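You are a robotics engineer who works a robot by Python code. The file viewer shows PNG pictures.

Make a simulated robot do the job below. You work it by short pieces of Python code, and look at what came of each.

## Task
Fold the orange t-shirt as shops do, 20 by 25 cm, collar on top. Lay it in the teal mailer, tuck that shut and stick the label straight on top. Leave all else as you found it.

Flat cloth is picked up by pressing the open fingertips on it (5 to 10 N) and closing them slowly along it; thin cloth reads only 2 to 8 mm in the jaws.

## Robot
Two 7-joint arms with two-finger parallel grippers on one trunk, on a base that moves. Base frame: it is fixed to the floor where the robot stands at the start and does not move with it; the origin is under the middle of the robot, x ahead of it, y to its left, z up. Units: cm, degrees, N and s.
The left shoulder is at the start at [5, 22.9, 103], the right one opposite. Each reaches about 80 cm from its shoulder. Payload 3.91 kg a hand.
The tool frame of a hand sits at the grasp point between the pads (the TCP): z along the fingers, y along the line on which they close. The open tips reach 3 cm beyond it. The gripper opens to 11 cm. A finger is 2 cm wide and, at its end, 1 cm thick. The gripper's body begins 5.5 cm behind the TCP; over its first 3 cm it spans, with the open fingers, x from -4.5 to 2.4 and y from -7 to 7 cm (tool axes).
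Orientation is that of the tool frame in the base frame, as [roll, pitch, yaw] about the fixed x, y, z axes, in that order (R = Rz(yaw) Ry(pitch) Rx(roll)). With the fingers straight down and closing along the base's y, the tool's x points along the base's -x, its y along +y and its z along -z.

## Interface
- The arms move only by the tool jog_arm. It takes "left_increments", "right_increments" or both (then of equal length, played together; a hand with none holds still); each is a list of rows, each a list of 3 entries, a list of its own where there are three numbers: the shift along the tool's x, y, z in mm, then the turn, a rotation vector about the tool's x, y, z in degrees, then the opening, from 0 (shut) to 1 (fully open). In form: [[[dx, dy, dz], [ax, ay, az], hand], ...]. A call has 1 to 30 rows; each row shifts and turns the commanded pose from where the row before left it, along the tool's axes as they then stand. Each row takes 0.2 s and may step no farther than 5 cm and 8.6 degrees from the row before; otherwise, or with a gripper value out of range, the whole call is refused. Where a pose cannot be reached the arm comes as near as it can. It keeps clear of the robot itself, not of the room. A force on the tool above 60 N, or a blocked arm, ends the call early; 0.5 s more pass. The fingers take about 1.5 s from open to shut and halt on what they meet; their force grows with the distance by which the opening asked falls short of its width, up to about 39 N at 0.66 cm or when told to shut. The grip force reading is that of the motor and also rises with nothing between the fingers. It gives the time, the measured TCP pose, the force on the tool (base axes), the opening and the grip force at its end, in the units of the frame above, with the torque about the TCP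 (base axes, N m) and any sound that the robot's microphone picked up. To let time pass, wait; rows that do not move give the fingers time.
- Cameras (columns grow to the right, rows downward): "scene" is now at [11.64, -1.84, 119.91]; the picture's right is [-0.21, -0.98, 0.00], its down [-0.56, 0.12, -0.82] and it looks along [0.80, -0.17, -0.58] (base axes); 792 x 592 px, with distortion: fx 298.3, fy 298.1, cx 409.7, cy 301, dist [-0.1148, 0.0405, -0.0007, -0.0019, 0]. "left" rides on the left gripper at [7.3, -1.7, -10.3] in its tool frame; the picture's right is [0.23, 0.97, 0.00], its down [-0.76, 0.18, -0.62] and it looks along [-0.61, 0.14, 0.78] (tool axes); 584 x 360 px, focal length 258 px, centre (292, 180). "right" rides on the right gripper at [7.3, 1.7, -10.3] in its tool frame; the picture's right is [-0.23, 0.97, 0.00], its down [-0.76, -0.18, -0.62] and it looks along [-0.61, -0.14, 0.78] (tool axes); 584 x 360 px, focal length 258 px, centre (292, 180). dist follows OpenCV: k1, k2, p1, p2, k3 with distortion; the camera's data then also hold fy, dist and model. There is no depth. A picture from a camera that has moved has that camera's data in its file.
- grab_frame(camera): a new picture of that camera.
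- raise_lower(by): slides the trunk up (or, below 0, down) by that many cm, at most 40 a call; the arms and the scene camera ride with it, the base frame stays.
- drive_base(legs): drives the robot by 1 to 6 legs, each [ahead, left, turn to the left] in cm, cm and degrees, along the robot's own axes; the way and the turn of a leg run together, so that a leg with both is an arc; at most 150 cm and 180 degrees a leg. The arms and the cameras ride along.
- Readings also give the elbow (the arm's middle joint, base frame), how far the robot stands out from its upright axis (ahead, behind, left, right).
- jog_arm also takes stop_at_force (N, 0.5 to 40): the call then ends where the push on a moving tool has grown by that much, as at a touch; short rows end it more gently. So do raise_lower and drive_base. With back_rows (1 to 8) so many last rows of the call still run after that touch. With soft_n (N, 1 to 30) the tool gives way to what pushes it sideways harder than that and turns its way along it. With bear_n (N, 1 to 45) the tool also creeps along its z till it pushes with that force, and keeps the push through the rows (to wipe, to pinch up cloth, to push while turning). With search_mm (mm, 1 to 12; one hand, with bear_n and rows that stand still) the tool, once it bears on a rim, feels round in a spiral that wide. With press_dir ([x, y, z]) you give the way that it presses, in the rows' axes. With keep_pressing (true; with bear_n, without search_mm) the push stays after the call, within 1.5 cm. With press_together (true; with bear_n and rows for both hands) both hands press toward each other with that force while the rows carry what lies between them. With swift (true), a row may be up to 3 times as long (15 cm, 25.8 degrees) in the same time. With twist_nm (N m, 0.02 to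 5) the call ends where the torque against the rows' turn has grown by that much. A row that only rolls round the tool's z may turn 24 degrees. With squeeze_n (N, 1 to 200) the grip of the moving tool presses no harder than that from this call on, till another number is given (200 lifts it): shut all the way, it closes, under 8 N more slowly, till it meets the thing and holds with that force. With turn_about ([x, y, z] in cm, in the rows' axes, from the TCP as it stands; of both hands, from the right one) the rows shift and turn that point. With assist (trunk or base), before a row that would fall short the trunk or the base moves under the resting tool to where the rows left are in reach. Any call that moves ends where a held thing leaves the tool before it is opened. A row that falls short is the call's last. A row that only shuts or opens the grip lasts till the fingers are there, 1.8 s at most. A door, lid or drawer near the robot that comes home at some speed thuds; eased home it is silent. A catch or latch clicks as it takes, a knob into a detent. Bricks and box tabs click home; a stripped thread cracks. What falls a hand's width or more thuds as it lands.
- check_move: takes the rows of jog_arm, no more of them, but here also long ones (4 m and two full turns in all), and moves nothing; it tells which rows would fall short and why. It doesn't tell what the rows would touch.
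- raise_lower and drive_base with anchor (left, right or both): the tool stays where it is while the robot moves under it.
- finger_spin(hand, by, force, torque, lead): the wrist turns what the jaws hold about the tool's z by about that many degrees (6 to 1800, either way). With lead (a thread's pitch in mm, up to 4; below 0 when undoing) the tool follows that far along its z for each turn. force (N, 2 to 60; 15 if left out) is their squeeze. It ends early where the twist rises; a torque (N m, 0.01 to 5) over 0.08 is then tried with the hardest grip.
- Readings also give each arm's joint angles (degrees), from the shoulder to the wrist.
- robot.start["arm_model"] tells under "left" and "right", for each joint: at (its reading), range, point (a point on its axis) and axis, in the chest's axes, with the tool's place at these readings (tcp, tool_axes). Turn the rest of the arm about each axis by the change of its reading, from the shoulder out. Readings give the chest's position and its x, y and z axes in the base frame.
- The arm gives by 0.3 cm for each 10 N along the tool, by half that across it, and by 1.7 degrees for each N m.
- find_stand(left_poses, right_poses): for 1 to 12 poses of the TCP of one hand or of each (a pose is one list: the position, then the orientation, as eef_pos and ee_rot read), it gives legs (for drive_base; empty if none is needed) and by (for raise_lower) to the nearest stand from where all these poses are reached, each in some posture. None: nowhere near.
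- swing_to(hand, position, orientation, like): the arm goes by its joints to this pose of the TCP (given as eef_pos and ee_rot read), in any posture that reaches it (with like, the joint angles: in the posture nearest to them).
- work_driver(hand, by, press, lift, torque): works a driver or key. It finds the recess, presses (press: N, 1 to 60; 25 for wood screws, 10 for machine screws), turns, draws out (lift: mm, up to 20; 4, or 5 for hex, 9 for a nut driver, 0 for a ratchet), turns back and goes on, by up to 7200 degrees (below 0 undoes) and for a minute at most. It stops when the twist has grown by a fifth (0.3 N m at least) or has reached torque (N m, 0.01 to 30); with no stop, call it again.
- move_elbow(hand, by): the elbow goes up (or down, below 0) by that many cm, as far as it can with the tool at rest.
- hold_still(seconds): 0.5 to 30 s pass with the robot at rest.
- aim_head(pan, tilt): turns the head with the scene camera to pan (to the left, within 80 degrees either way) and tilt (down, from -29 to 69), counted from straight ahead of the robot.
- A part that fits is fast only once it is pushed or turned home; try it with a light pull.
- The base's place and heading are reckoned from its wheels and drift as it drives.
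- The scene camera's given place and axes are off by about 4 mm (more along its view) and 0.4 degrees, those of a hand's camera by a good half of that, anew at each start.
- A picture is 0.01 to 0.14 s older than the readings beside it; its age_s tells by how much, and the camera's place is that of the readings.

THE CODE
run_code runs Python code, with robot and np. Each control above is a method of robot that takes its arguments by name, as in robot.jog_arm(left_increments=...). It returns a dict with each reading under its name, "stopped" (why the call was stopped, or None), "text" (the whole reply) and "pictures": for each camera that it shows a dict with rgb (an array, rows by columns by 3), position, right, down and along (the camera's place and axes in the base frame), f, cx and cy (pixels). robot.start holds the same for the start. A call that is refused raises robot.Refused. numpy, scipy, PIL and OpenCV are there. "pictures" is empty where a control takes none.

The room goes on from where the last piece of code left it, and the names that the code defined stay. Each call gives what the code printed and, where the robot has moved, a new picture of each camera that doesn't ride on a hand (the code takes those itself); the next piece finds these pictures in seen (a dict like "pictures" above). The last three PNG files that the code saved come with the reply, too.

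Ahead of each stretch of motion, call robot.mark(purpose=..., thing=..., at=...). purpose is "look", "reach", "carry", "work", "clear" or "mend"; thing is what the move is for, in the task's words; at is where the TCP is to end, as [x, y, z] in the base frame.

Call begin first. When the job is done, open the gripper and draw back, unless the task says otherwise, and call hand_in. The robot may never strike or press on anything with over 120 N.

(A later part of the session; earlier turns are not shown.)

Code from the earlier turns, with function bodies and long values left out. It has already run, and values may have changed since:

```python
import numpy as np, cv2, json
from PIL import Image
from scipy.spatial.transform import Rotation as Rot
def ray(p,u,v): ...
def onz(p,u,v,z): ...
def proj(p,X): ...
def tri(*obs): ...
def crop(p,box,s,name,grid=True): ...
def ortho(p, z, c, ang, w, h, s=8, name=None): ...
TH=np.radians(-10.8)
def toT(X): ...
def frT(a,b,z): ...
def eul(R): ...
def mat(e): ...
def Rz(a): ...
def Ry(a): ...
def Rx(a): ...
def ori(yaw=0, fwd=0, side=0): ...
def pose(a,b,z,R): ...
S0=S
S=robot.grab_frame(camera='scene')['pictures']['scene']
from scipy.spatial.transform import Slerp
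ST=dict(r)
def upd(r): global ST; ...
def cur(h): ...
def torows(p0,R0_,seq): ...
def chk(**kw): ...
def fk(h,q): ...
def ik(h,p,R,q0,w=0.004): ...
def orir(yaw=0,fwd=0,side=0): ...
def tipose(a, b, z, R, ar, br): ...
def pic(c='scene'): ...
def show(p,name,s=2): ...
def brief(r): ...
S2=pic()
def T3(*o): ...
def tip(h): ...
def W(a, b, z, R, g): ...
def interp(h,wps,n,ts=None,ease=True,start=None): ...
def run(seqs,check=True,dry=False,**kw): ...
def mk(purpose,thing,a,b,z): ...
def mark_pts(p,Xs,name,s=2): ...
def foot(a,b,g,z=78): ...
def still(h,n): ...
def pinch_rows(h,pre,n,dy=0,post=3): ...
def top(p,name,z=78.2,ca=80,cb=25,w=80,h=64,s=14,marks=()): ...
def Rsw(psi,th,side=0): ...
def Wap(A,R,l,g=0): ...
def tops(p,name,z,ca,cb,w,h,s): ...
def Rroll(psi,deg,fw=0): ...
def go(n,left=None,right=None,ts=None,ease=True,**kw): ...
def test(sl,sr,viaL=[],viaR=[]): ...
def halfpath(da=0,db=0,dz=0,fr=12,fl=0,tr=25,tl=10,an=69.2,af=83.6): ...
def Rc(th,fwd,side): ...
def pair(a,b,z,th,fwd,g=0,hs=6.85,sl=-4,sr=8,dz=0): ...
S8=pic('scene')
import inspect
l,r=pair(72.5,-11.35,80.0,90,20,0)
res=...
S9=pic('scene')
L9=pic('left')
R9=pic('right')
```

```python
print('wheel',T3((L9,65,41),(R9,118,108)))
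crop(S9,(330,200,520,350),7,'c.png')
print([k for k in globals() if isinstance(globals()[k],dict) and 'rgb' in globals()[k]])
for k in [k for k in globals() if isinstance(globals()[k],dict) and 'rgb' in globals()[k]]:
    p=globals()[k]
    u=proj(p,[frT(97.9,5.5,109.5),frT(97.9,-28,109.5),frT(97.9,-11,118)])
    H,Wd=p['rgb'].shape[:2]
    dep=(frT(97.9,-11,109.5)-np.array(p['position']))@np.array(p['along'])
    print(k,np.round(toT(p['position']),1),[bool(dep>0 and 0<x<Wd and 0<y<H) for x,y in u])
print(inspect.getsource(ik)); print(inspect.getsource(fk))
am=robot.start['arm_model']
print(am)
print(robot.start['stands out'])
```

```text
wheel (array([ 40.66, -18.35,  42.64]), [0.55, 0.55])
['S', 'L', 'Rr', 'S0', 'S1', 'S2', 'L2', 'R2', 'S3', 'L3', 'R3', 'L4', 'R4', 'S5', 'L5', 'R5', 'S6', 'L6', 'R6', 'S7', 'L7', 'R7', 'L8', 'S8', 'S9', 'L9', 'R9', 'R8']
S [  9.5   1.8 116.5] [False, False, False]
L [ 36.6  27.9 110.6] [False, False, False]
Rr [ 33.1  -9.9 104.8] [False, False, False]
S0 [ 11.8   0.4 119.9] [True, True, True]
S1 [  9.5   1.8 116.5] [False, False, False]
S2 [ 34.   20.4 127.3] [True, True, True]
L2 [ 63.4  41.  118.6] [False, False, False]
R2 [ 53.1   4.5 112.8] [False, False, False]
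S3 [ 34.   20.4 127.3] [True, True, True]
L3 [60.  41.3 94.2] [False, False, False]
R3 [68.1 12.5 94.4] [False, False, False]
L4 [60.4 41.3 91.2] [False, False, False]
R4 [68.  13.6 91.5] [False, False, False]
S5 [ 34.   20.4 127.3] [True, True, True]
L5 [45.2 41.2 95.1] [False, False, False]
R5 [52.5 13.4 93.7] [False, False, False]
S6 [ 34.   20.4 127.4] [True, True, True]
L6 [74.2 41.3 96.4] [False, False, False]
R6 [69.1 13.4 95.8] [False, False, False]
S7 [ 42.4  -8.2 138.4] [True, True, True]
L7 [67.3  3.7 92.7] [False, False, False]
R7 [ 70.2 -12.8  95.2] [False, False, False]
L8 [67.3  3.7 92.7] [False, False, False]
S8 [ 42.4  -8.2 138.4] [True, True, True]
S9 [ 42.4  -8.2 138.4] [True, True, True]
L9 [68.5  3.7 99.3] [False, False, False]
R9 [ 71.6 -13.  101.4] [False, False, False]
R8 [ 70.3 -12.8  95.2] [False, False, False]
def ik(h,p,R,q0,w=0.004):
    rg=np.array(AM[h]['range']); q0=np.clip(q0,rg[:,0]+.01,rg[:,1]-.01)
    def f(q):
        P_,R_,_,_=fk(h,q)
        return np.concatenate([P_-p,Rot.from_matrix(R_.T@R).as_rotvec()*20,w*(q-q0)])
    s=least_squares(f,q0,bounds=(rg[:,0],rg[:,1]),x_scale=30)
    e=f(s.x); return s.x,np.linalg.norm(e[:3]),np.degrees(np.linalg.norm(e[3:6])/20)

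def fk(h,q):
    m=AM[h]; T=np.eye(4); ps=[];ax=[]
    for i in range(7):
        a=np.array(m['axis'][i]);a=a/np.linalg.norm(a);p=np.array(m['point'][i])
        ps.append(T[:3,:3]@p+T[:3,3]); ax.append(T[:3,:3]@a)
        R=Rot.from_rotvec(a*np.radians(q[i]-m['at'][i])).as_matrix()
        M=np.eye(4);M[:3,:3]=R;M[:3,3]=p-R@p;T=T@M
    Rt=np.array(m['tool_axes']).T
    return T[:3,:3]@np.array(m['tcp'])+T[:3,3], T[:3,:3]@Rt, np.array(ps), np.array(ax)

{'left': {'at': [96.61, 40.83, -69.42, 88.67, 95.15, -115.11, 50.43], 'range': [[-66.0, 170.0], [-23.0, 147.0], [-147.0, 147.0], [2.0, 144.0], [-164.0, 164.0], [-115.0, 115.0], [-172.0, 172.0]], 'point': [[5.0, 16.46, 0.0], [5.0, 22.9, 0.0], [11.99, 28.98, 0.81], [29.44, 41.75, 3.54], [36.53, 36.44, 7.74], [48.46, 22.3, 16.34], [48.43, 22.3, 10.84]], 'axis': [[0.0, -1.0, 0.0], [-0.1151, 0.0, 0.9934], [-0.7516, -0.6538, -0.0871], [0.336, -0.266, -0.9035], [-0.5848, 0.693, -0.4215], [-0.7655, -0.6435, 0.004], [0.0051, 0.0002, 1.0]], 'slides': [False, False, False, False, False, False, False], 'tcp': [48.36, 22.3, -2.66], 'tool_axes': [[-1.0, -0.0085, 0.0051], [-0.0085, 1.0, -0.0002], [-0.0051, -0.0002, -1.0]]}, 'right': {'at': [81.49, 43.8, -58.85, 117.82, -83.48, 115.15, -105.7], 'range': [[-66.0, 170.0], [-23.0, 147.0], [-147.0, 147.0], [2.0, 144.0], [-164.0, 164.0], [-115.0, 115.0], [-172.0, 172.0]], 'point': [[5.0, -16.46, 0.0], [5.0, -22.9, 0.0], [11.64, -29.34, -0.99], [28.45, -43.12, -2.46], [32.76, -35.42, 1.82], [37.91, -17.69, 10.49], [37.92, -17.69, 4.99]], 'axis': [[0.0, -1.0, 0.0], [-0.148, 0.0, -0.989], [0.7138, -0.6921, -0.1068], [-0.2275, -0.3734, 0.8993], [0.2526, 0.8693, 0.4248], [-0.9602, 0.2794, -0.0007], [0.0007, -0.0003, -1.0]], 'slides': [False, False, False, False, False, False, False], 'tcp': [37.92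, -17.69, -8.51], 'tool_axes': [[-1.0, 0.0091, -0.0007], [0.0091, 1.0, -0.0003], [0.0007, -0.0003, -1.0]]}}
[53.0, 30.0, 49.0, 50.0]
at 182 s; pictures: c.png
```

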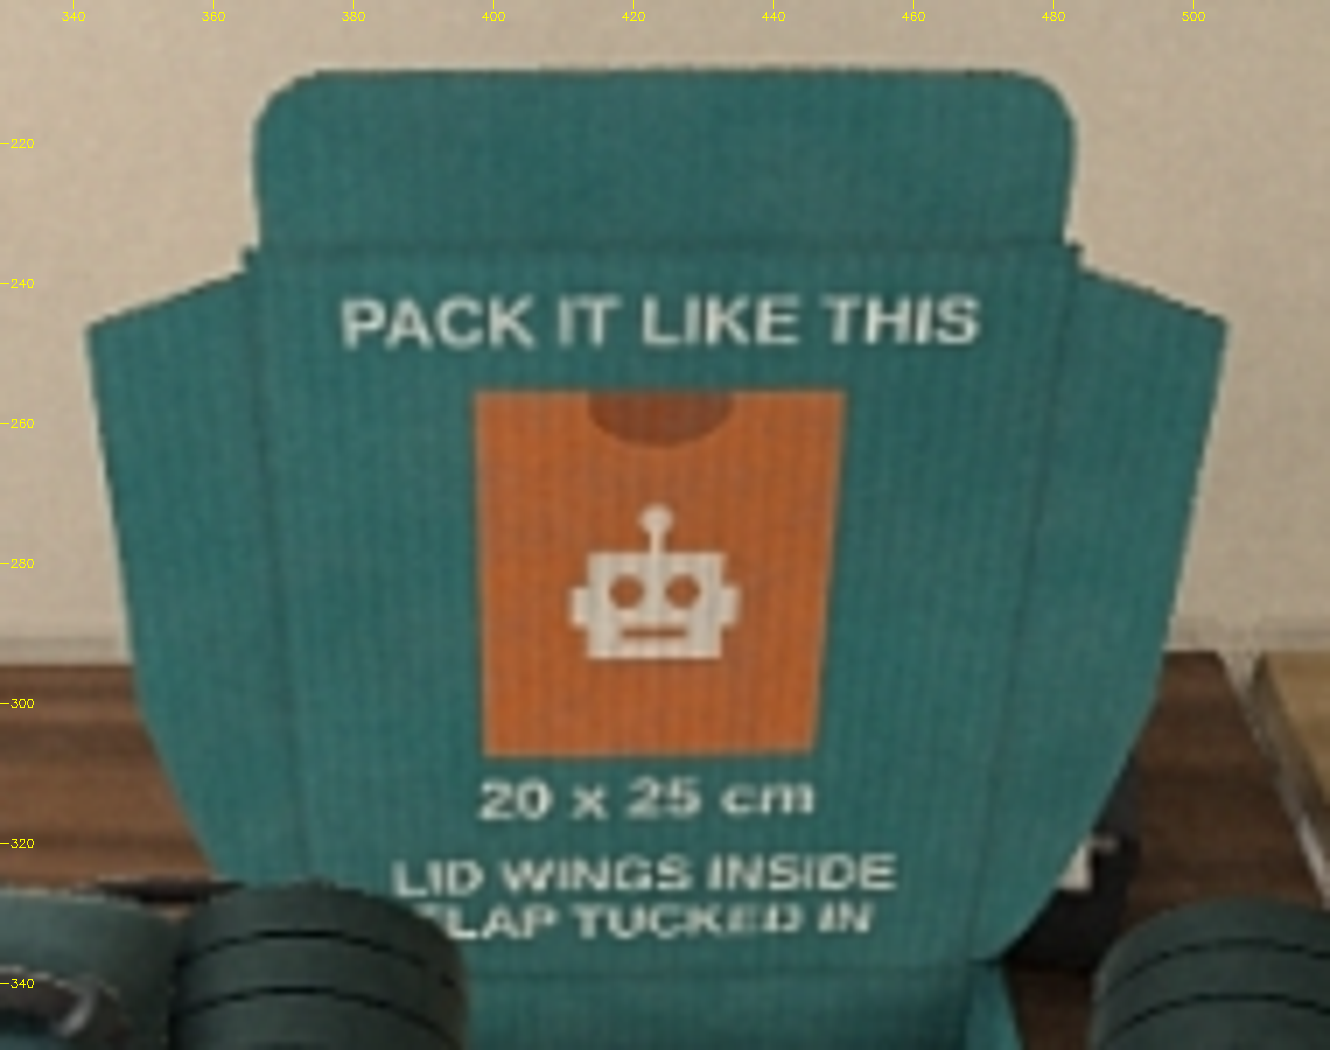

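```python
u=proj(S2,[frT(97.9,5.5,118),frT(97.9,-28,118),frT(97,-28,83),frT(97,5,83)]);print(u)
x0,y0=(u.min(0)-12).astype(int);x1,y1=(u.max(0)+12).astype(int);print(x0,y0,x1,y1)
crop(S2,(x0,y0,x1,y1),8,'c2.png')
u=proj(S0,[frT(97.9,5.5,118),frT(97.9,-28,118),frT(97,-28,83),frT(97,5,83)]);
x0,y0=(u.min(0)-12).astype(int);x1,y1=(u.max(0)+12).astype(int);print(x0,y0,x1,y1)
crop(S0,(x0,y0,x1,y1),8,'c0.png')
show(S0,'s0.png')
```

```text
[[486.16 137.49]
 [646.92 144.16]
 [589.79 286.67]
 [469.45 286.07]]
457 125 658 298
369 96 525 251
at 182 s; pictures: c2.png, c0.png, s0.png
```

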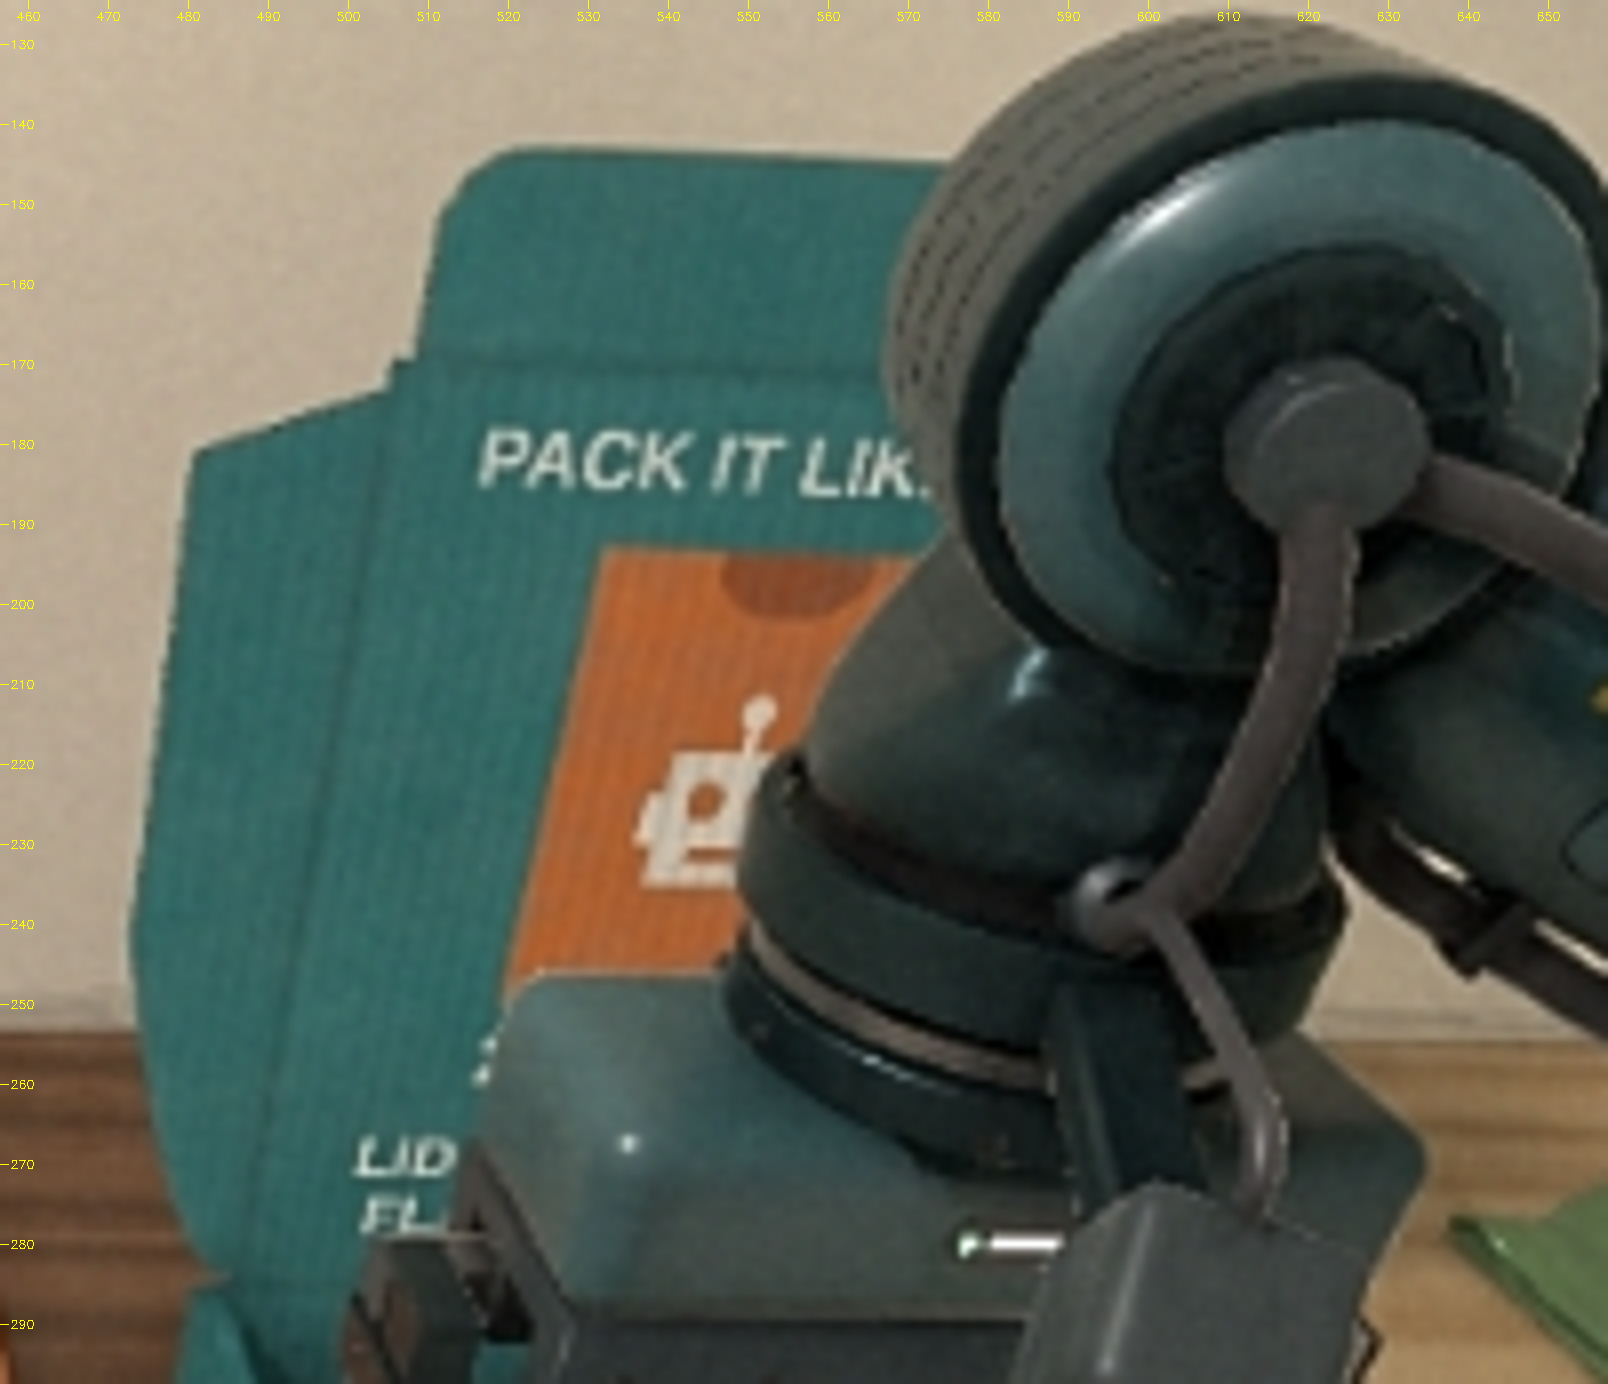

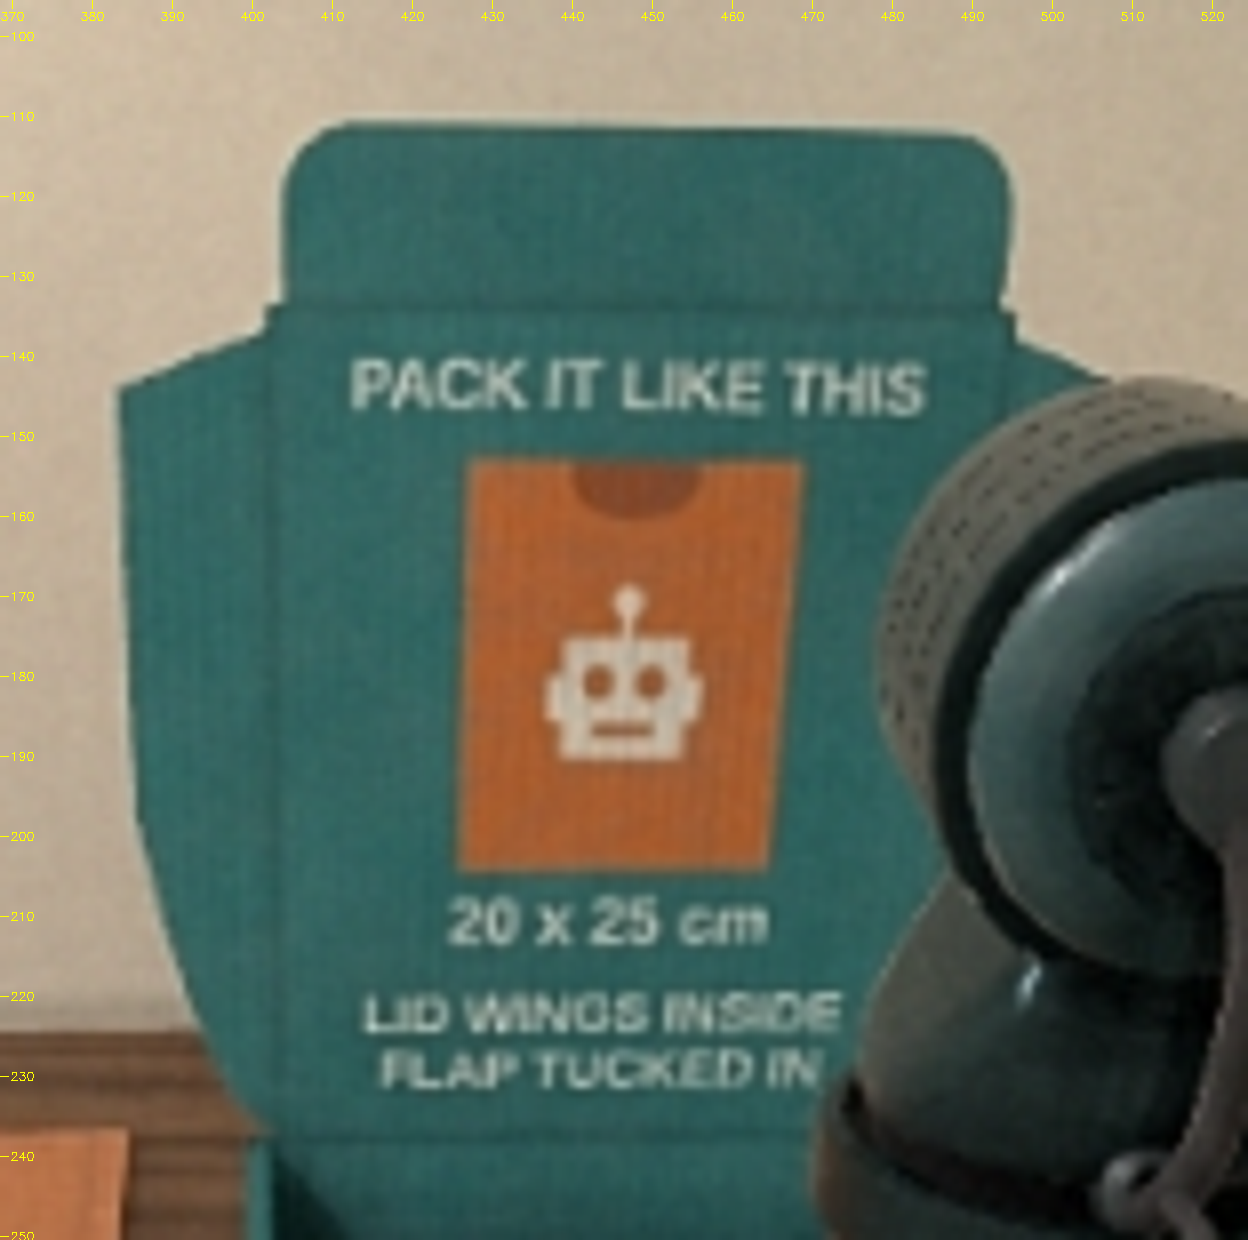

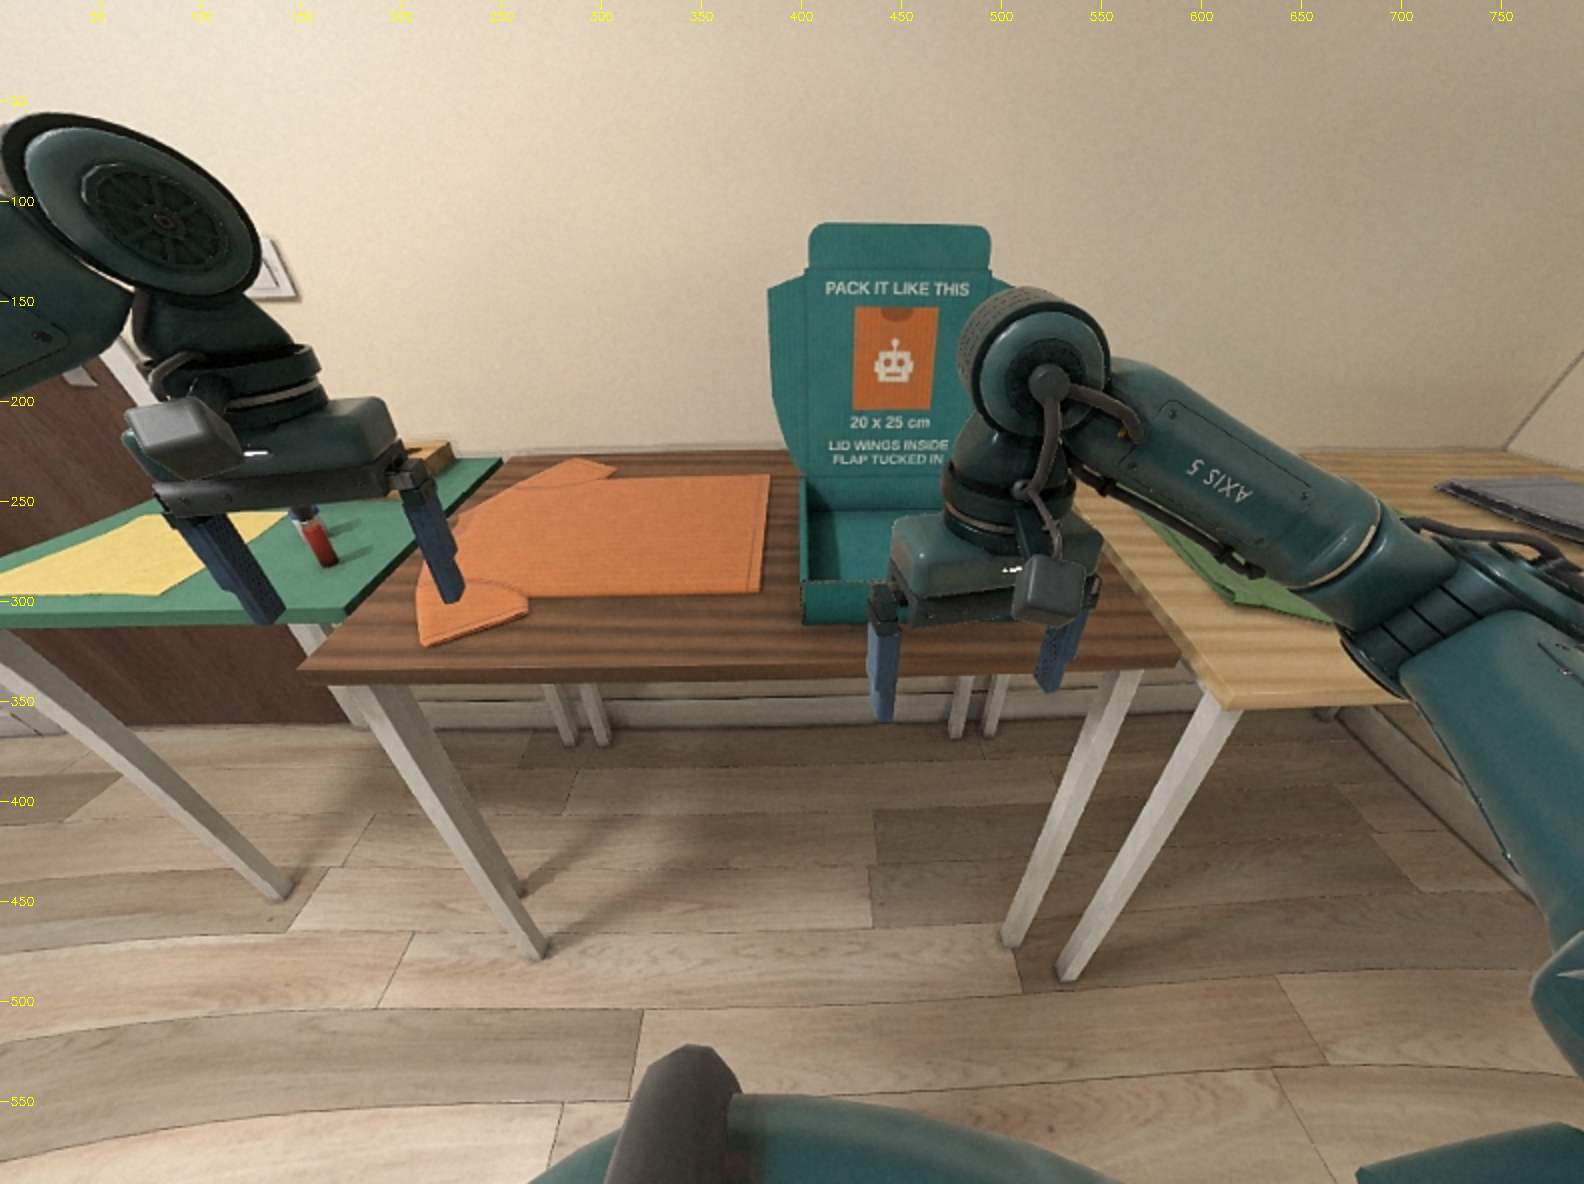

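```python
def c9(x,y): return (S9,330+x/7-0.5,200+y/7-0.5)
def c2(x,y): return (S2,457+x/8-0.5,125+y/8-0.5)
def c0(x,y): return (S0,369+x/8-0.5,96+y/8-0.5)
print('Lwingtip',T3(c9(86,328),c2(194,452),c0(118,390)))
print('Lcorner',T3(c9(244,249),c2(394,359),c0(267,306)))
print('Rcorner',T3(c9(1082,244),c0(1014,313)))
print('pic TL',T3(c9(474,393),c2(604,547),c0(469,460)))
print('pic TR',T3(c9(846,390),c0(805,463)))
print('pic BL',T3(c9(486,756),c0(456,869)))
print('pic BR',T3(c9(813,752),c0(768,870)))
print('antenna',T3(c9(657,519),c2(760,712),c0(629,600)))
print('Lwing knee',T3(c9(137,700),c2(128,935),c0(137,820)))
print('hingeL',T3((S8,373.5,338.5),c2(232,1283),c0(272,1137)))
def onplane(p,u,v,a0,slope=0):
    o,d=ray(p,u,v); oT=toT(o); dT=toT(o+d)-oT
    t=(a0+slope*(oT[2]-83.7)-oT[0])/(dT[0]-slope*dT[2]); return oT+t*dT
for a0,sl in ((96.9,0.0),(96.9,0.03),(96.9,0.06)):
    print(a0,sl)
    for n,q in dict(Ltip=c9(86,328),Rtip=c9(1227,320),Lc=c9(244,249),Rc=c9(1082,244),Lcr1=c9(255,350),Lcr2=c9(303,800),Rcr1=c9(1058,350),Rcr2=c9(990,900),flapTL=c9(320,70),flapTR=c9(1010,70),flapL=c9(254,140),flapR=c9(1076,140),Rknee=c9(1160,690),Rw2=c9(1085,850),hR=c9(975,962),crease=c9(660,246),hinge=c9(660,968)).items():
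        print('  ',n,onplane(*q,a0,sl))
```

```text
Lwingtip (array([ 97.06,   5.67, 109.81]), [0.19, 0.09, 0.2])
Lcorner (array([ 97.08,   0.79, 112.3 ]), [0.2, 0.09, 0.21])
Rcorner (array([ 97.53, -23.47, 112.38]), [0.36, 0.36])
pic TL (array([ 96.93,  -5.74, 107.65]), [0.28, 0.09, 0.28])
pic TR (array([ 97.2 , -16.93, 107.68]), [0.35, 0.35])
pic BL (array([96.77, -5.73, 93.92]), [0.2, 0.2])
pic BR (array([ 97.07, -16.92,  93.84]), [0.34, 0.34])
antenna (array([ 96.96, -11.32, 103.17]), [0.31, 0.12, 0.28])
Lwing knee (array([97.35,  5.77, 95.68]), [0.4, 0.07, 0.34])
hingeL (array([96.57,  1.01, 83.73]), [0.24, 0.04, 0.21])
96.9 0.0
   Ltip [ 96.9    5.8  109.99]
   Rtip [ 96.9  -27.59 110.38]
   Lc [ 96.9    0.94 112.48]
   Rc [ 96.9  -22.92 112.74]
   Lcr1 [ 96.9    0.9  109.24]
   Lcr2 [96.9   0.8  91.92]
   Rcr1 [ 96.9  -22.7  109.33]
   Rcr2 [ 96.9  -23.46  87.22]
   flapTL [ 96.9   -1.58 117.75]
   flapTR [ 96.9  -20.22 117.85]
   flapL [ 96.9    0.38 115.76]
   flapR [ 96.9  -22.31 115.87]
   Rknee [ 96.9  -27.95  96.72]
   Rw2 [ 96.9  -26.54  89.61]
   hR [ 96.9  -23.31  84.09]
   crease [ 96.9  -10.87 112.56]
   hinge [ 96.9  -11.7   83.83]
96.9 0.03
   Ltip [ 97.68   6.   109.59]
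   Rtip [ 97.69 -27.87 109.98]
   Lc [ 97.75   1.08 112.07]
   Rc [ 97.76 -23.16 112.33]
   Lcr1 [ 97.65   1.03 108.84]
   Lcr2 [97.14  0.84 91.72]
   Rcr1 [ 97.66 -22.9  108.92]
   Rcr2 [ 97.   -23.49  87.12]
   flapTL [ 97.91  -1.45 117.37]
   flapTR [ 97.91 -20.45 117.47]
   flapL [ 97.85   0.53 115.36]
   flapR [ 97.85 -22.56 115.48]
   Rknee [ 97.28 -28.09  96.43]
   Rw2 [ 97.07 -26.59  89.46]
   hR [ 96.91 -23.31  84.08]
   crease [ 97.75 -10.92 112.15]
   hinge [ 96.9  -11.7   83.82]
96.9 0.06
   Ltip [ 98.43   6.19 109.2 ]
   Rtip [ 98.45 -28.14 109.58]
   Lc [ 98.58   1.22 111.68]
   Rc [ 98.59 -23.38 111.94]
   Lcr1 [ 98.38   1.15 108.45]
   Lcr2 [97.37  0.87 91.52]
   Rcr1 [ 98.39 -23.1  108.53]
   Rcr2 [ 97.1  -23.52  87.03]
   flapTL [ 98.9   -1.33 116.99]
   flapTR [ 98.9  -20.67 117.09]
   flapL [ 98.78   0.67 114.98]
   flapR [ 98.78 -22.8  115.09]
   Rknee [ 97.65 -28.22  96.15]
   Rw2 [ 97.24 -26.65  89.31]
   hR [ 96.92 -23.32  84.07]
   crease [ 98.58 -10.96 111.76]
   hinge [ 96.91 -11.7   83.82]
at 182 s; pictures: none, as the robot has not moved
```

```python
for u,v in((5,5),(5,100),(100,5),(100,150),(5,200),(140,180)):
    print((u,v),toT(onz(L9,u,v,25)),toT(onz(L9,u,v,0)))
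ims=[]
for k in ('L','Rr','L2','R2','L5','R5'):
    ims.append(globals()[k]['rgb'])
Image.fromarray(np.vstack([np.hstack(ims[0:2]),np.hstack(ims[2:4]),np.hstack(ims[4:6])])).save('all.png')
show(S,'s.png')
print(robot.start['text'][:3000])
```

```text
(5, 5) [ 22.05 -19.93  25.  ] [  6.4  -27.87   0.  ]
(5, 100) [ 12.67 -43.47  25.  ] [ -6.13 -59.34   0.  ]
(100, 5) [ 40.42 -16.09  25.  ] [ 30.96 -22.74   0.  ]
(100, 150) [ 31.04 -57.99  25.  ] [ 18.42 -78.75   0.  ]
(5, 200) [ -3.53 -84.11  25.  ] [ -27.78 -113.66    0.  ]
(140, 180) [ 40.71 -70.58  25.  ] [ 31.35 -95.57   0.  ]
time: 0.0
left_eef_pos: [48.36, 22.31, 100.34]
left_ee_rot: [180.0, -0.3, -179.5]
left_wrist_force: [0.0, 0.0, 0.0]
left_wrist_torque: [0.0, 0.0, 0.0]
left_grip_width: 10.99
left_finger_force: 0.0
left_joint angles: [96.6, 40.8, -69.4, 88.7, 95.1, -115.1, 50.4]
left_elbow: [29.39, 41.79, 106.48]
right_eef_pos: [37.94, -17.7, 94.48]
right_ee_rot: [-180.0, 0.0, 179.5]
right_wrist_force: [0.0, 0.0, 0.0]
right_wrist_torque: [0.0, 0.0, 0.0]
right_grip_width: 10.99
right_finger_force: 0.0
right_joint angles: [81.5, 43.8, -58.8, 117.8, -83.5, 115.1, -105.7]
right_elbow: [28.5, -43.11, 100.51]
trunk travel left (down, up): [-25.0, 25.3]
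robot x, y, heading: [0.06, 0.32, -0.1]
stands out: [53.0, 30.0, 49.0, 50.0]
chest position: [-0.01, 0.0, 103.01]
chest axes: [[1.0, 0.0, 0.0], [0.0, 1.0, 0.0], [0.0, 0.0, 1.0]]
head pan, tilt: [-12.0, 35.2]
at 182 s; pictures: all.png, s.png
```

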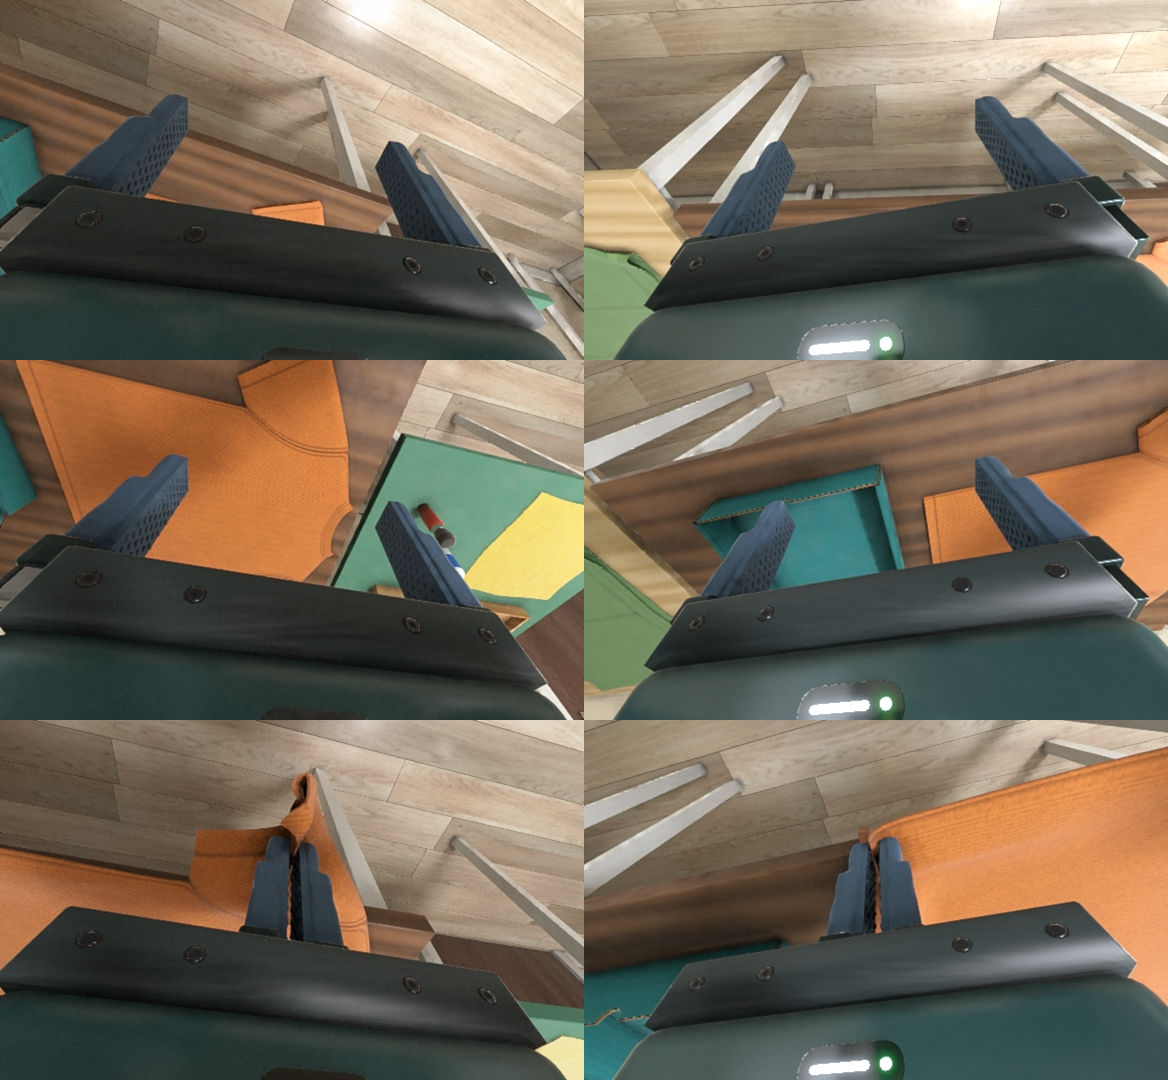

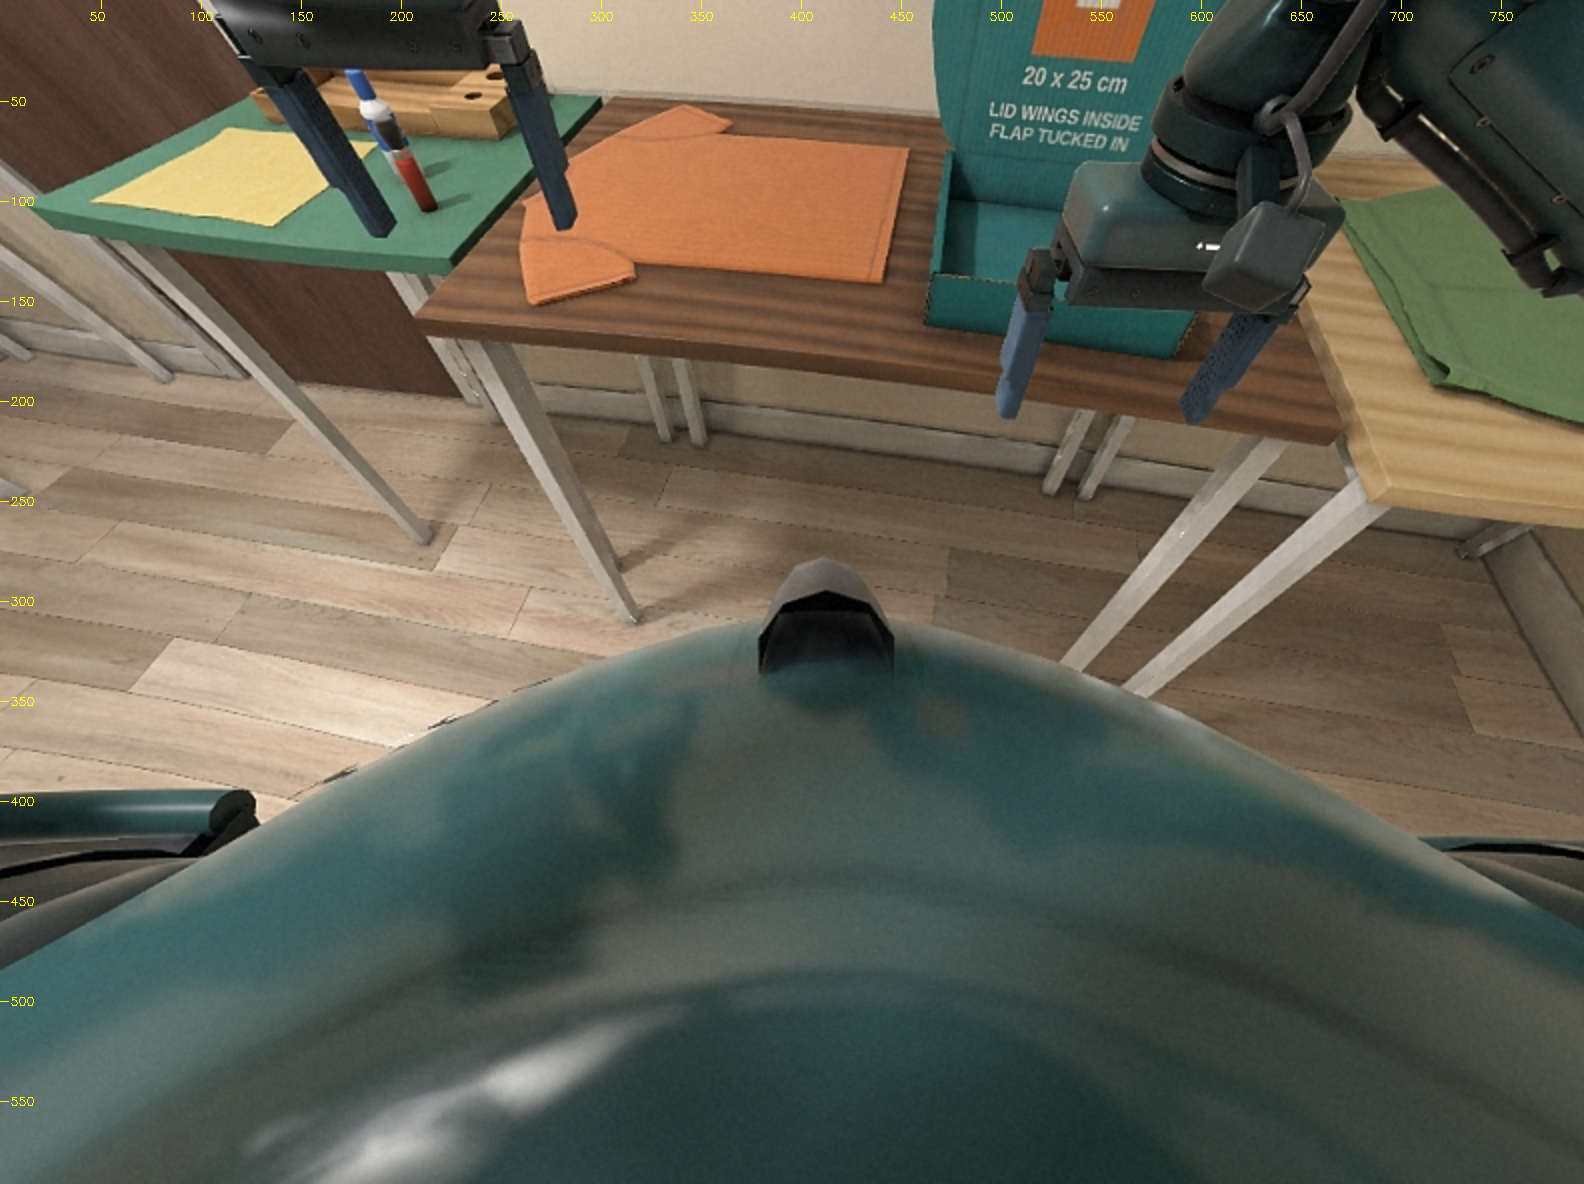

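```python
BX=dict(a=96.9,b=-11.15,z=83.75,yaw=1.0,L=28.6,hw=12.0)
RT=Rz(np.degrees(TH))
def lidf(th):
    Rb=Rz(BX['yaw']); t=np.radians(th)
    s=Rb@np.array([-np.cos(t),0,np.sin(t)]); u=Rb@np.array([0,1.,0]); n=Rb@np.array([-np.sin(t),0,-np.cos(t)])
    return np.array([BX['a'],BX['b'],BX['z']]),s,u,n
def lidp(th,s_,u_,n_):
    o,s,u,n=lidf(th); return o+s_*s+u_*u+n_*n
def Rax(z,x):
    z=np.array(z,float);z/=np.linalg.norm(z);x=np.array(x,float);x=x-z*(x@z);x/=np.linalg.norm(x)
    return RT@np.stack([x,np.cross(z,x),z],1)
def flapW(th,phi,g,gam=15,d=3.0,uu=-9.2,back=0,xs=1,side=-1):
    o,s,u,n=lidf(th); f=np.radians(phi); w=np.cos(f)*s+np.sin(f)*n; G=np.radians(gam)
    z=-side*np.cos(G)*u-np.sin(G)*w
    P=o+BX['L']*s+uu*u+d*w-back*z
    return W(*P,Rax(z,xs*w),g)
def wingW(side,th,phi,g,beta=40,d=2.6,ss=23.0,back=0,xs=1):
    o,s,u,n=lidf(th); f=np.radians(phi); w=np.cos(f)*side*u+np.sin(f)*n; B=np.radians(beta)
    z=-(np.cos(B)*s+np.sin(B)*w); x=xs*(np.sin(B)*s-np.cos(B)*w)
    P=o+ss*s+side*BX['hw']*u+d*w-back*z
    return W(*P,Rax(z,x),g)
def simik(h,wps,stand,q0,start=None,verbose=False,step=8):
    C=frT(stand[0],stand[1],stand[2]); q=np.array(q0,float); out=[]; prev=start
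    for w in wps:
        if prev is None: seq=[w]
        else:
            ang=np.degrees(Rot.from_matrix(prev[1].T@w[1]).magnitude()); k=int(max(1,ang/step,np.linalg.norm(prev[0]-w[0])/4))
            sl=Slerp([0,1],Rot.from_matrix([prev[1],w[1]]))
            seq=[(prev[0]+(w[0]-prev[0])*t,sl(t).as_matrix()) for t in np.arange(1,k+1)/k]
        e1=e2=0
        for s in seq:
            q,a,b=ik(h,RT.T@(s[0]-C),RT.T@s[1],q); e1=max(e1,a);e2=max(e2,b)
        ps=fk(h,q)[2]
        out.append((np.round(q),round(e1,1),round(e2,1),np.round(toT(C+RT@ps[3])),np.round(toT(C+RT@ps[5])))); prev=w
    if verbose:
        for o in out: print(*o)
    return out
stand=(37,-9.5,122)
for xs in (1,-1):
    print('flap xs',xs)
    wps=[W(78,-27,100,Rc(90,15,35),3),flapW(90,0,3,back=5,xs=xs),flapW(90,0,3,xs=xs)]+[flapW(90,p,0.6,xs=xs) for p in (45,90,135)]+[flapW(90,100,3,back=5,xs=xs)]
    simik('right',wps,stand,ST['right_joint angles'],start=(cur('right')[0]+RT@np.array([0,0,0]),cur('right')[1]),verbose=True)
```

```text
flap xs 1
[ 69.  73. -76. 123. -84.  53. -50.] 0.0 0.0 [ 53. -61. 118.] [ 73. -40. 117.]
[ 78.  35. -60.  49. -39.  86. -78.] 0.0 0.0 [ 68. -49. 118.] [ 98. -46. 122.]
[ 76.  33. -60.  54. -40.  79. -76.] 0.0 0.0 [ 68. -48. 117.] [ 97. -42. 121.]
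[  62.   42.  -50.   77.  -46.   61. -113.] 0.0 0.0 [ 64. -52. 112.] [ 91. -42. 118.]
[  46.   39.  -35.   82.  -47.   56. -162.] 0.0 0.0 [ 61. -51. 106.] [ 89. -42. 112.]
[  32.   11.    4.   91.  -90.   77. -172.] 3.8 21.3 [ 60. -38.  97.] [ 86. -40. 113.]
[  37.    7.   18.   80.  -90.   95. -162.] 2.7 14.3 [ 62. -37.  99.] [ 88. -47. 111.]
flap xs -1
[ 69.  73. -76. 123. -84.  53. -50.] 0.0 0.0 [ 53. -61. 118.] [ 73. -40. 117.]
[ 105.   34. -128.   48. -164.  -81. -100.] 5.5 35.3 [ 68. -48. 128.] [ 98. -46. 122.]
[ 105.   31. -127.   54. -163.  -74. -101.] 0.0 0.0 [ 69. -47. 128.] [ 97. -42. 121.]
[ 105.   45. -122.   77. -164.  -52. -150.] 0.0 0.0 [ 65. -53. 127.] [ 91. -42. 119.]
[ 104.   46. -120.   80. -164.  -48. -172.] 3.2 23.9 [ 64. -54. 127.] [ 90. -41. 119.]
[ 123.   38. -136.   87. -164.  -29. -172.] 8.3 64.6 [ 64. -50. 135.] [ 89. -36. 125.]
[ 106.   51. -122.   77. -164.  -55. -172.] 7.5 57.1 [ 62. -55. 127.] [ 90. -46. 118.]
at 182 s; pictures: none, as the robot has not moved
```

```python
for gam in (15,45,90):
  for h,side in (('left',1),('right',-1)):
    print('flap',h,gam)
    uu=side*(9.2 if gam<60 else 6); d=3.0 if gam<60 else 2.6
    kw=dict(gam=gam,uu=uu,side=side,d=d)
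    def fw(*a,**k):
        k={**kw,**k}
        if gam==90:
            o,s,u,n=lidf(a[0]); f=np.radians(a[1]); w=np.cos(f)*s+np.sin(f)*n
            return W(*(o+BX['L']*s+uu*u+(d+k.get('back',0))*w),Rax(-w,u),a[2])
        return flapW(*a,**k)
    wps=[fw(90,0,3,back=5),fw(90,0,3)]+[fw(90,p,0.6) for p in (45,90,130)]
    simik(h,wps,stand,ST[h+'_joint angles'],start=cur(h),verbose=True)
```

```text
flap left 15
[ 101.   38. -111.   58.    2.   71.  -93.] 0.0 0.0 [ 67.  31. 126.] [ 96.  24. 122.]
[  99.   34. -111.   61.    2.   64.  -94.] 0.0 0.0 [ 68.  29. 126.] [ 96.  19. 121.]
[  91.   47.  -99.   82.   -5.   43. -136.] 0.0 0.0 [ 65.  35. 122.] [ 90.  19. 119.]
[  57.   46.  -58.   87.  -29.   40. -172.] 0.0 0.0 [ 62.  34. 110.] [ 88.  19. 112.]
[  31.   11.   -2.   92.  -90.   70. -172.] 2.7 16.0 [60. 19. 97.] [ 86.  18. 112.]
flap right 15
[ 76.  34. -52.  49. -45.  87. -76.] 0.0 0.0 [ 68. -48. 117.] [ 98. -46. 122.]
[ 73.  32. -53.  54. -46.  81. -74.] 0.0 0.0 [ 68. -47. 115.] [ 97. -42. 121.]
[  59.   40.  -43.   77.  -52.   64. -110.] 0.0 0.0 [ 64. -51. 110.] [ 91. -42. 118.]
[  43.   36.  -29.   82.  -53.   59. -159.] 0.0 0.0 [ 61. -50. 105.] [ 89. -42. 112.]
[  33.    9.    6.   89.  -90.   80. -172.] 3.2 17.3 [ 60. -37.  97.] [ 86. -41. 112.]
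flap left 45
[ 125.   20. -147.   55.    8.   73.  -87.] 5.1 31.7 [ 67.  23. 138.] [ 96.  17. 134.]
[ 123.   17. -146.   58.    8.   67.  -87.] 0.0 0.0 [ 68.  22. 137.] [ 96.  14. 131.]
[ 130.   38. -139.  102.   -5.   10. -115.] 0.0 0.0 [ 62.  31. 137.] [ 83.  13. 125.]
[  96.   52. -116.  113.  -55.  -27. -127.] 0.0 0.0 [ 63.  37. 123.] [ 78.  13. 112.]
[  80.   41. -117.   91.  -96.  -60. -123.] 0.0 0.0 [ 66.  32. 117.] [ 82.  13. 100.]
flap right 45
[ 92.  29. -62.  49. -66.  95. -63.] 0.0 0.0 [ 70. -46. 124.] [ 97. -39. 134.]
[ 87.  28. -63.  54. -67.  89. -61.] 0.0 0.0 [ 70. -45. 122.] [ 97. -36. 131.]
[ 71.  49. -58.  99. -87.  50. -68.] 0.0 0.0 [ 63. -55. 116.] [ 84. -36. 125.]
[  47.   55.  -55.  110. -119.    6.  -83.] 0.0 0.0 [ 57. -57. 110.] [ 79. -36. 112.]
[  45.   45.  -64.   88. -142.  -39.  -96.] 0.0 0.0 [ 59. -53. 106.] [ 83. -36. 100.]
flap left 90
[ 110.  -12.  -90.   11.   98. -108.  -64.] 0.1 0.1 [ 70.   5. 132.] [ 97.  -5. 142.]
[ 105.   -2.  -90.   32.   99. -103.  -54.] 0.0 0.0 [ 72.  10. 130.] [ 97.  -5. 137.]
[107.  22. -97.  99.  61. -79.  -8.] 0.0 0.0 [ 70.  23. 130.] [ 79.  -5. 130.]
[  97.   19. -116.  113.   -1.  -94.   25.] 0.0 0.0 [ 72.  22. 125.] [ 72.  -6. 112.]
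[  84.    6. -134.   84.  -37. -112.   40.] 0.0 0.0 [ 73.  15. 118.] [78. -5. 97.]
flap right 90
[108.  -3. -79.  25. -92. 110. -62.] 0.0 0.0 [ 71. -29. 132.] [ 97. -17. 142.]
[102.   3. -79.  38. -92. 106. -56.] 0.0 0.0 [ 72. -32. 129.] [ 97. -17. 137.]
[  96.   29.  -83.  103. -126.   85.  -17.] 0.0 0.0 [ 70. -46. 125.] [ 80. -17. 130.]
[ 124.    3. -147.  117. -164.   86.   60.] 0.2 1.0 [ 69. -33. 138.] [ 72. -17. 113.]
[ 105.   -9. -147.   94. -164.  115.   64.] 3.1 21.6 [ 72. -26. 128.] [ 76. -10. 103.]
at 182 s; pictures: none, as the robot has not moved
```

```python
for stand in ((37,-10,122),):
  for beta in (40,60):
    for h,side in (('left',1),('right',-1)):
        print('wing',h,beta,stand)
        q0=[87,28,-63,54,-67,89,-61] if h=='right' else ST['left_joint angles']
        wps=[wingW(side,90,0,3,beta=beta,back=5),wingW(side,90,0,3,beta=beta)]+[wingW(side,90,p,0.6,beta=beta) for p in (45,90,130,95)]+[wingW(side,t,95,0.6,beta=beta) for t in (70,50,35)]
        if h=='left':
            wps=[W(76,6,98,Rc(90,0,-15),3),W(85,12,108,Rax([0.3,-0.6,-0.75],[0,1,0]),3)]+wps
        simik(h,wps,stand,q0,start=cur(h) if h=='left' else None,verbose=True)
```

```text
wing left 40 (37, -10, 122)
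[ 91.  56. -97. 120.  95. -71. -28.] 0.0 0.0 [ 61.  38. 122.] [ 76.  12. 119.]
[ 90.  72. -86. 109. 112. -57. -65.] 0.0 0.0 [ 53.  42. 122.] [ 78.  25. 124.]
[ 130.   39. -147.  106.   77.   -5. -172.] 5.5 37.3 [ 62.  31. 137.] [ 82.  15. 121.]
[ 125.   34. -147.  103.   77.   -1. -172.] 4.8 33.4 [ 64.  29. 136.] [ 83.  13. 118.]
[ 104.   47. -105.   99.   92.  -44. -171.] 4.0 27.7 [ 64.  34. 127.] [ 85.  12. 124.]
[ 106.   32. -107.  106.   61.  -70.  -97.] 0.0 0.0 [ 68.  28. 129.] [ 80.   1. 124.]
[ 104.   11. -105.   84.   68.  -95.  -67.] 0.0 0.0 [ 72.  17. 129.] [ 84. -10. 124.]
[ 106.   30. -107.  105.   61.  -73.  -92.] 0.0 0.0 [ 69.  26. 129.] [ 80.  -1. 124.]
[ 100.   30. -114.  129.   27.  -90.  -64.] 0.0 0.0 [ 69.  27. 126.] [ 67.  -1. 115.]
[  75.   26. -122.  132.  -18. -115.  -63.] 0.0 0.0 [ 69.  25. 113.] [ 58.  -1. 104.]
[  51.   27. -120.  118.  -54. -115.  -70.] 0.0 0.0 [ 63.  25. 103.] [55. -1. 93.]
wing right 40 (37, -10, 122)
[ 85.  34. -65.  52. -69.  93. -70.] 0.0 0.0 [ 69. -49. 120.] [ 97. -43. 127.]
[ 81.  32. -66.  55. -70.  87. -69.] 0.0 0.0 [ 69. -48. 118.] [ 97. -40. 124.]
[ 77.  49. -70.  97. -97.  61.  -0.] 0.0 0.0 [ 64. -55. 118.] [ 85. -35. 124.]
[  79.   37.  -74.  107. -132.   85.   65.] 0.0 0.0 [ 68. -50. 118.] [ 80. -23. 124.]
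[  82.   16.  -76.   88. -139.  111.   97.] 0.0 0.0 [ 72. -40. 118.] [ 84. -13. 124.]
[  80.   35.  -74.  106. -134.   89.   70.] 0.0 0.0 [ 68. -49. 118.] [ 80. -22. 124.]
[  76.   42.  -90.  132. -164.   92.   93.] 0.0 0.0 [ 66. -52. 116.] [ 68. -22. 115.]
[ 103.    5. -147.  135. -164.  113.  158.] 0.9 4.1 [ 73. -34. 127.] [ 59. -20. 105.]
[  94.    1. -147.  127. -164.  115.  159.] 4.0 18.8 [ 73. -33. 122.] [ 58. -18. 100.]
wing left 60 (37, -10, 122)
[ 91.  56. -97. 120.  95. -71. -28.] 0.0 0.0 [ 61.  38. 122.] [ 76.  12. 119.]
[ 90.  72. -86. 109. 112. -57. -65.] 0.0 0.0 [ 53.  42. 122.] [ 78.  25. 124.]
[ 107.   35. -134.   55.    5.   73. -101.] 5.0 30.8 [ 67.  30. 128.] [ 96.  27. 120.]
[ 105.   32. -133.   58.    6.   66. -101.] 0.0 0.0 [ 68.  28. 128.] [ 96.  22. 118.]
[ 121.   46. -140.  107.   14.   -4.  -87.] 0.0 0.0 [ 62.  34. 132.] [ 81.  16. 118.]
[ 117.   26. -129.  116.   34.  -66.  -64.] 0.0 0.0 [ 68.  25. 134.] [ 75.   0. 118.]
[ 108.    2. -120.   88.   60.  -97.  -53.] 0.0 0.0 [ 72.  12. 131.] [ 80. -13. 118.]
[ 116.   23. -127.  115.   38.  -71.  -62.] 0.0 0.0 [ 69.  23. 134.] [ 75.  -1. 118.]
[ 105.   15. -135.  128.   11. -104.  -41.] 0.0 0.0 [ 72.  20. 128.] [ 65.  -2. 108.]
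[  59.   27. -118.  120.  -51. -115.  -72.] 0.0 0.0 [ 66.  26. 106.] [58. -2. 96.]
[  42.   25. -115.  101.  -75. -115.  -68.] 0.0 0.0 [ 61.  24. 100.] [57. -2. 86.]
wing right 60 (37, -10, 122)
[ 75.  35. -55.  45. -57.  92. -81.] 0.0 0.0 [ 68. -49. 116.] [ 98. -49. 120.]
[ 72.  33. -56.  50. -58.  86. -79.] 0.0 0.0 [ 68. -49. 115.] [ 97. -45. 118.]
[  61.   56.  -60.  104. -100.   39.   -5.] 0.0 0.0 [ 59. -58. 114.] [ 82. -39. 118.]
[  60.   38.  -63.  118. -164.   82.   66.] 0.0 0.0 [ 65. -50. 110.] [ 75. -24. 118.]
[  78.   14.  -84.   93. -160.  115.  101.] 0.0 0.0 [ 72. -38. 116.] [ 80. -10. 118.]
[  79.   38.  -85.  116. -159.   84.   84.] 0.0 0.0 [ 67. -50. 117.] [ 76. -22. 118.]
[ 115.   10. -147.  130. -164.   97.  151.] 0.3 1.6 [ 71. -37. 134.] [ 65. -21. 109.]
[ 101.    2. -147.  127. -164.  115.  158.] 3.4 16.3 [ 73. -33. 127.] [ 61. -19. 103.]
[  92.   -1. -147.  118. -164.  115.  160.] 6.9 33.0 [ 73. -31. 121.] [ 61. -17.  98.]
at 182 s; pictures: none, as the robot has not moved
```

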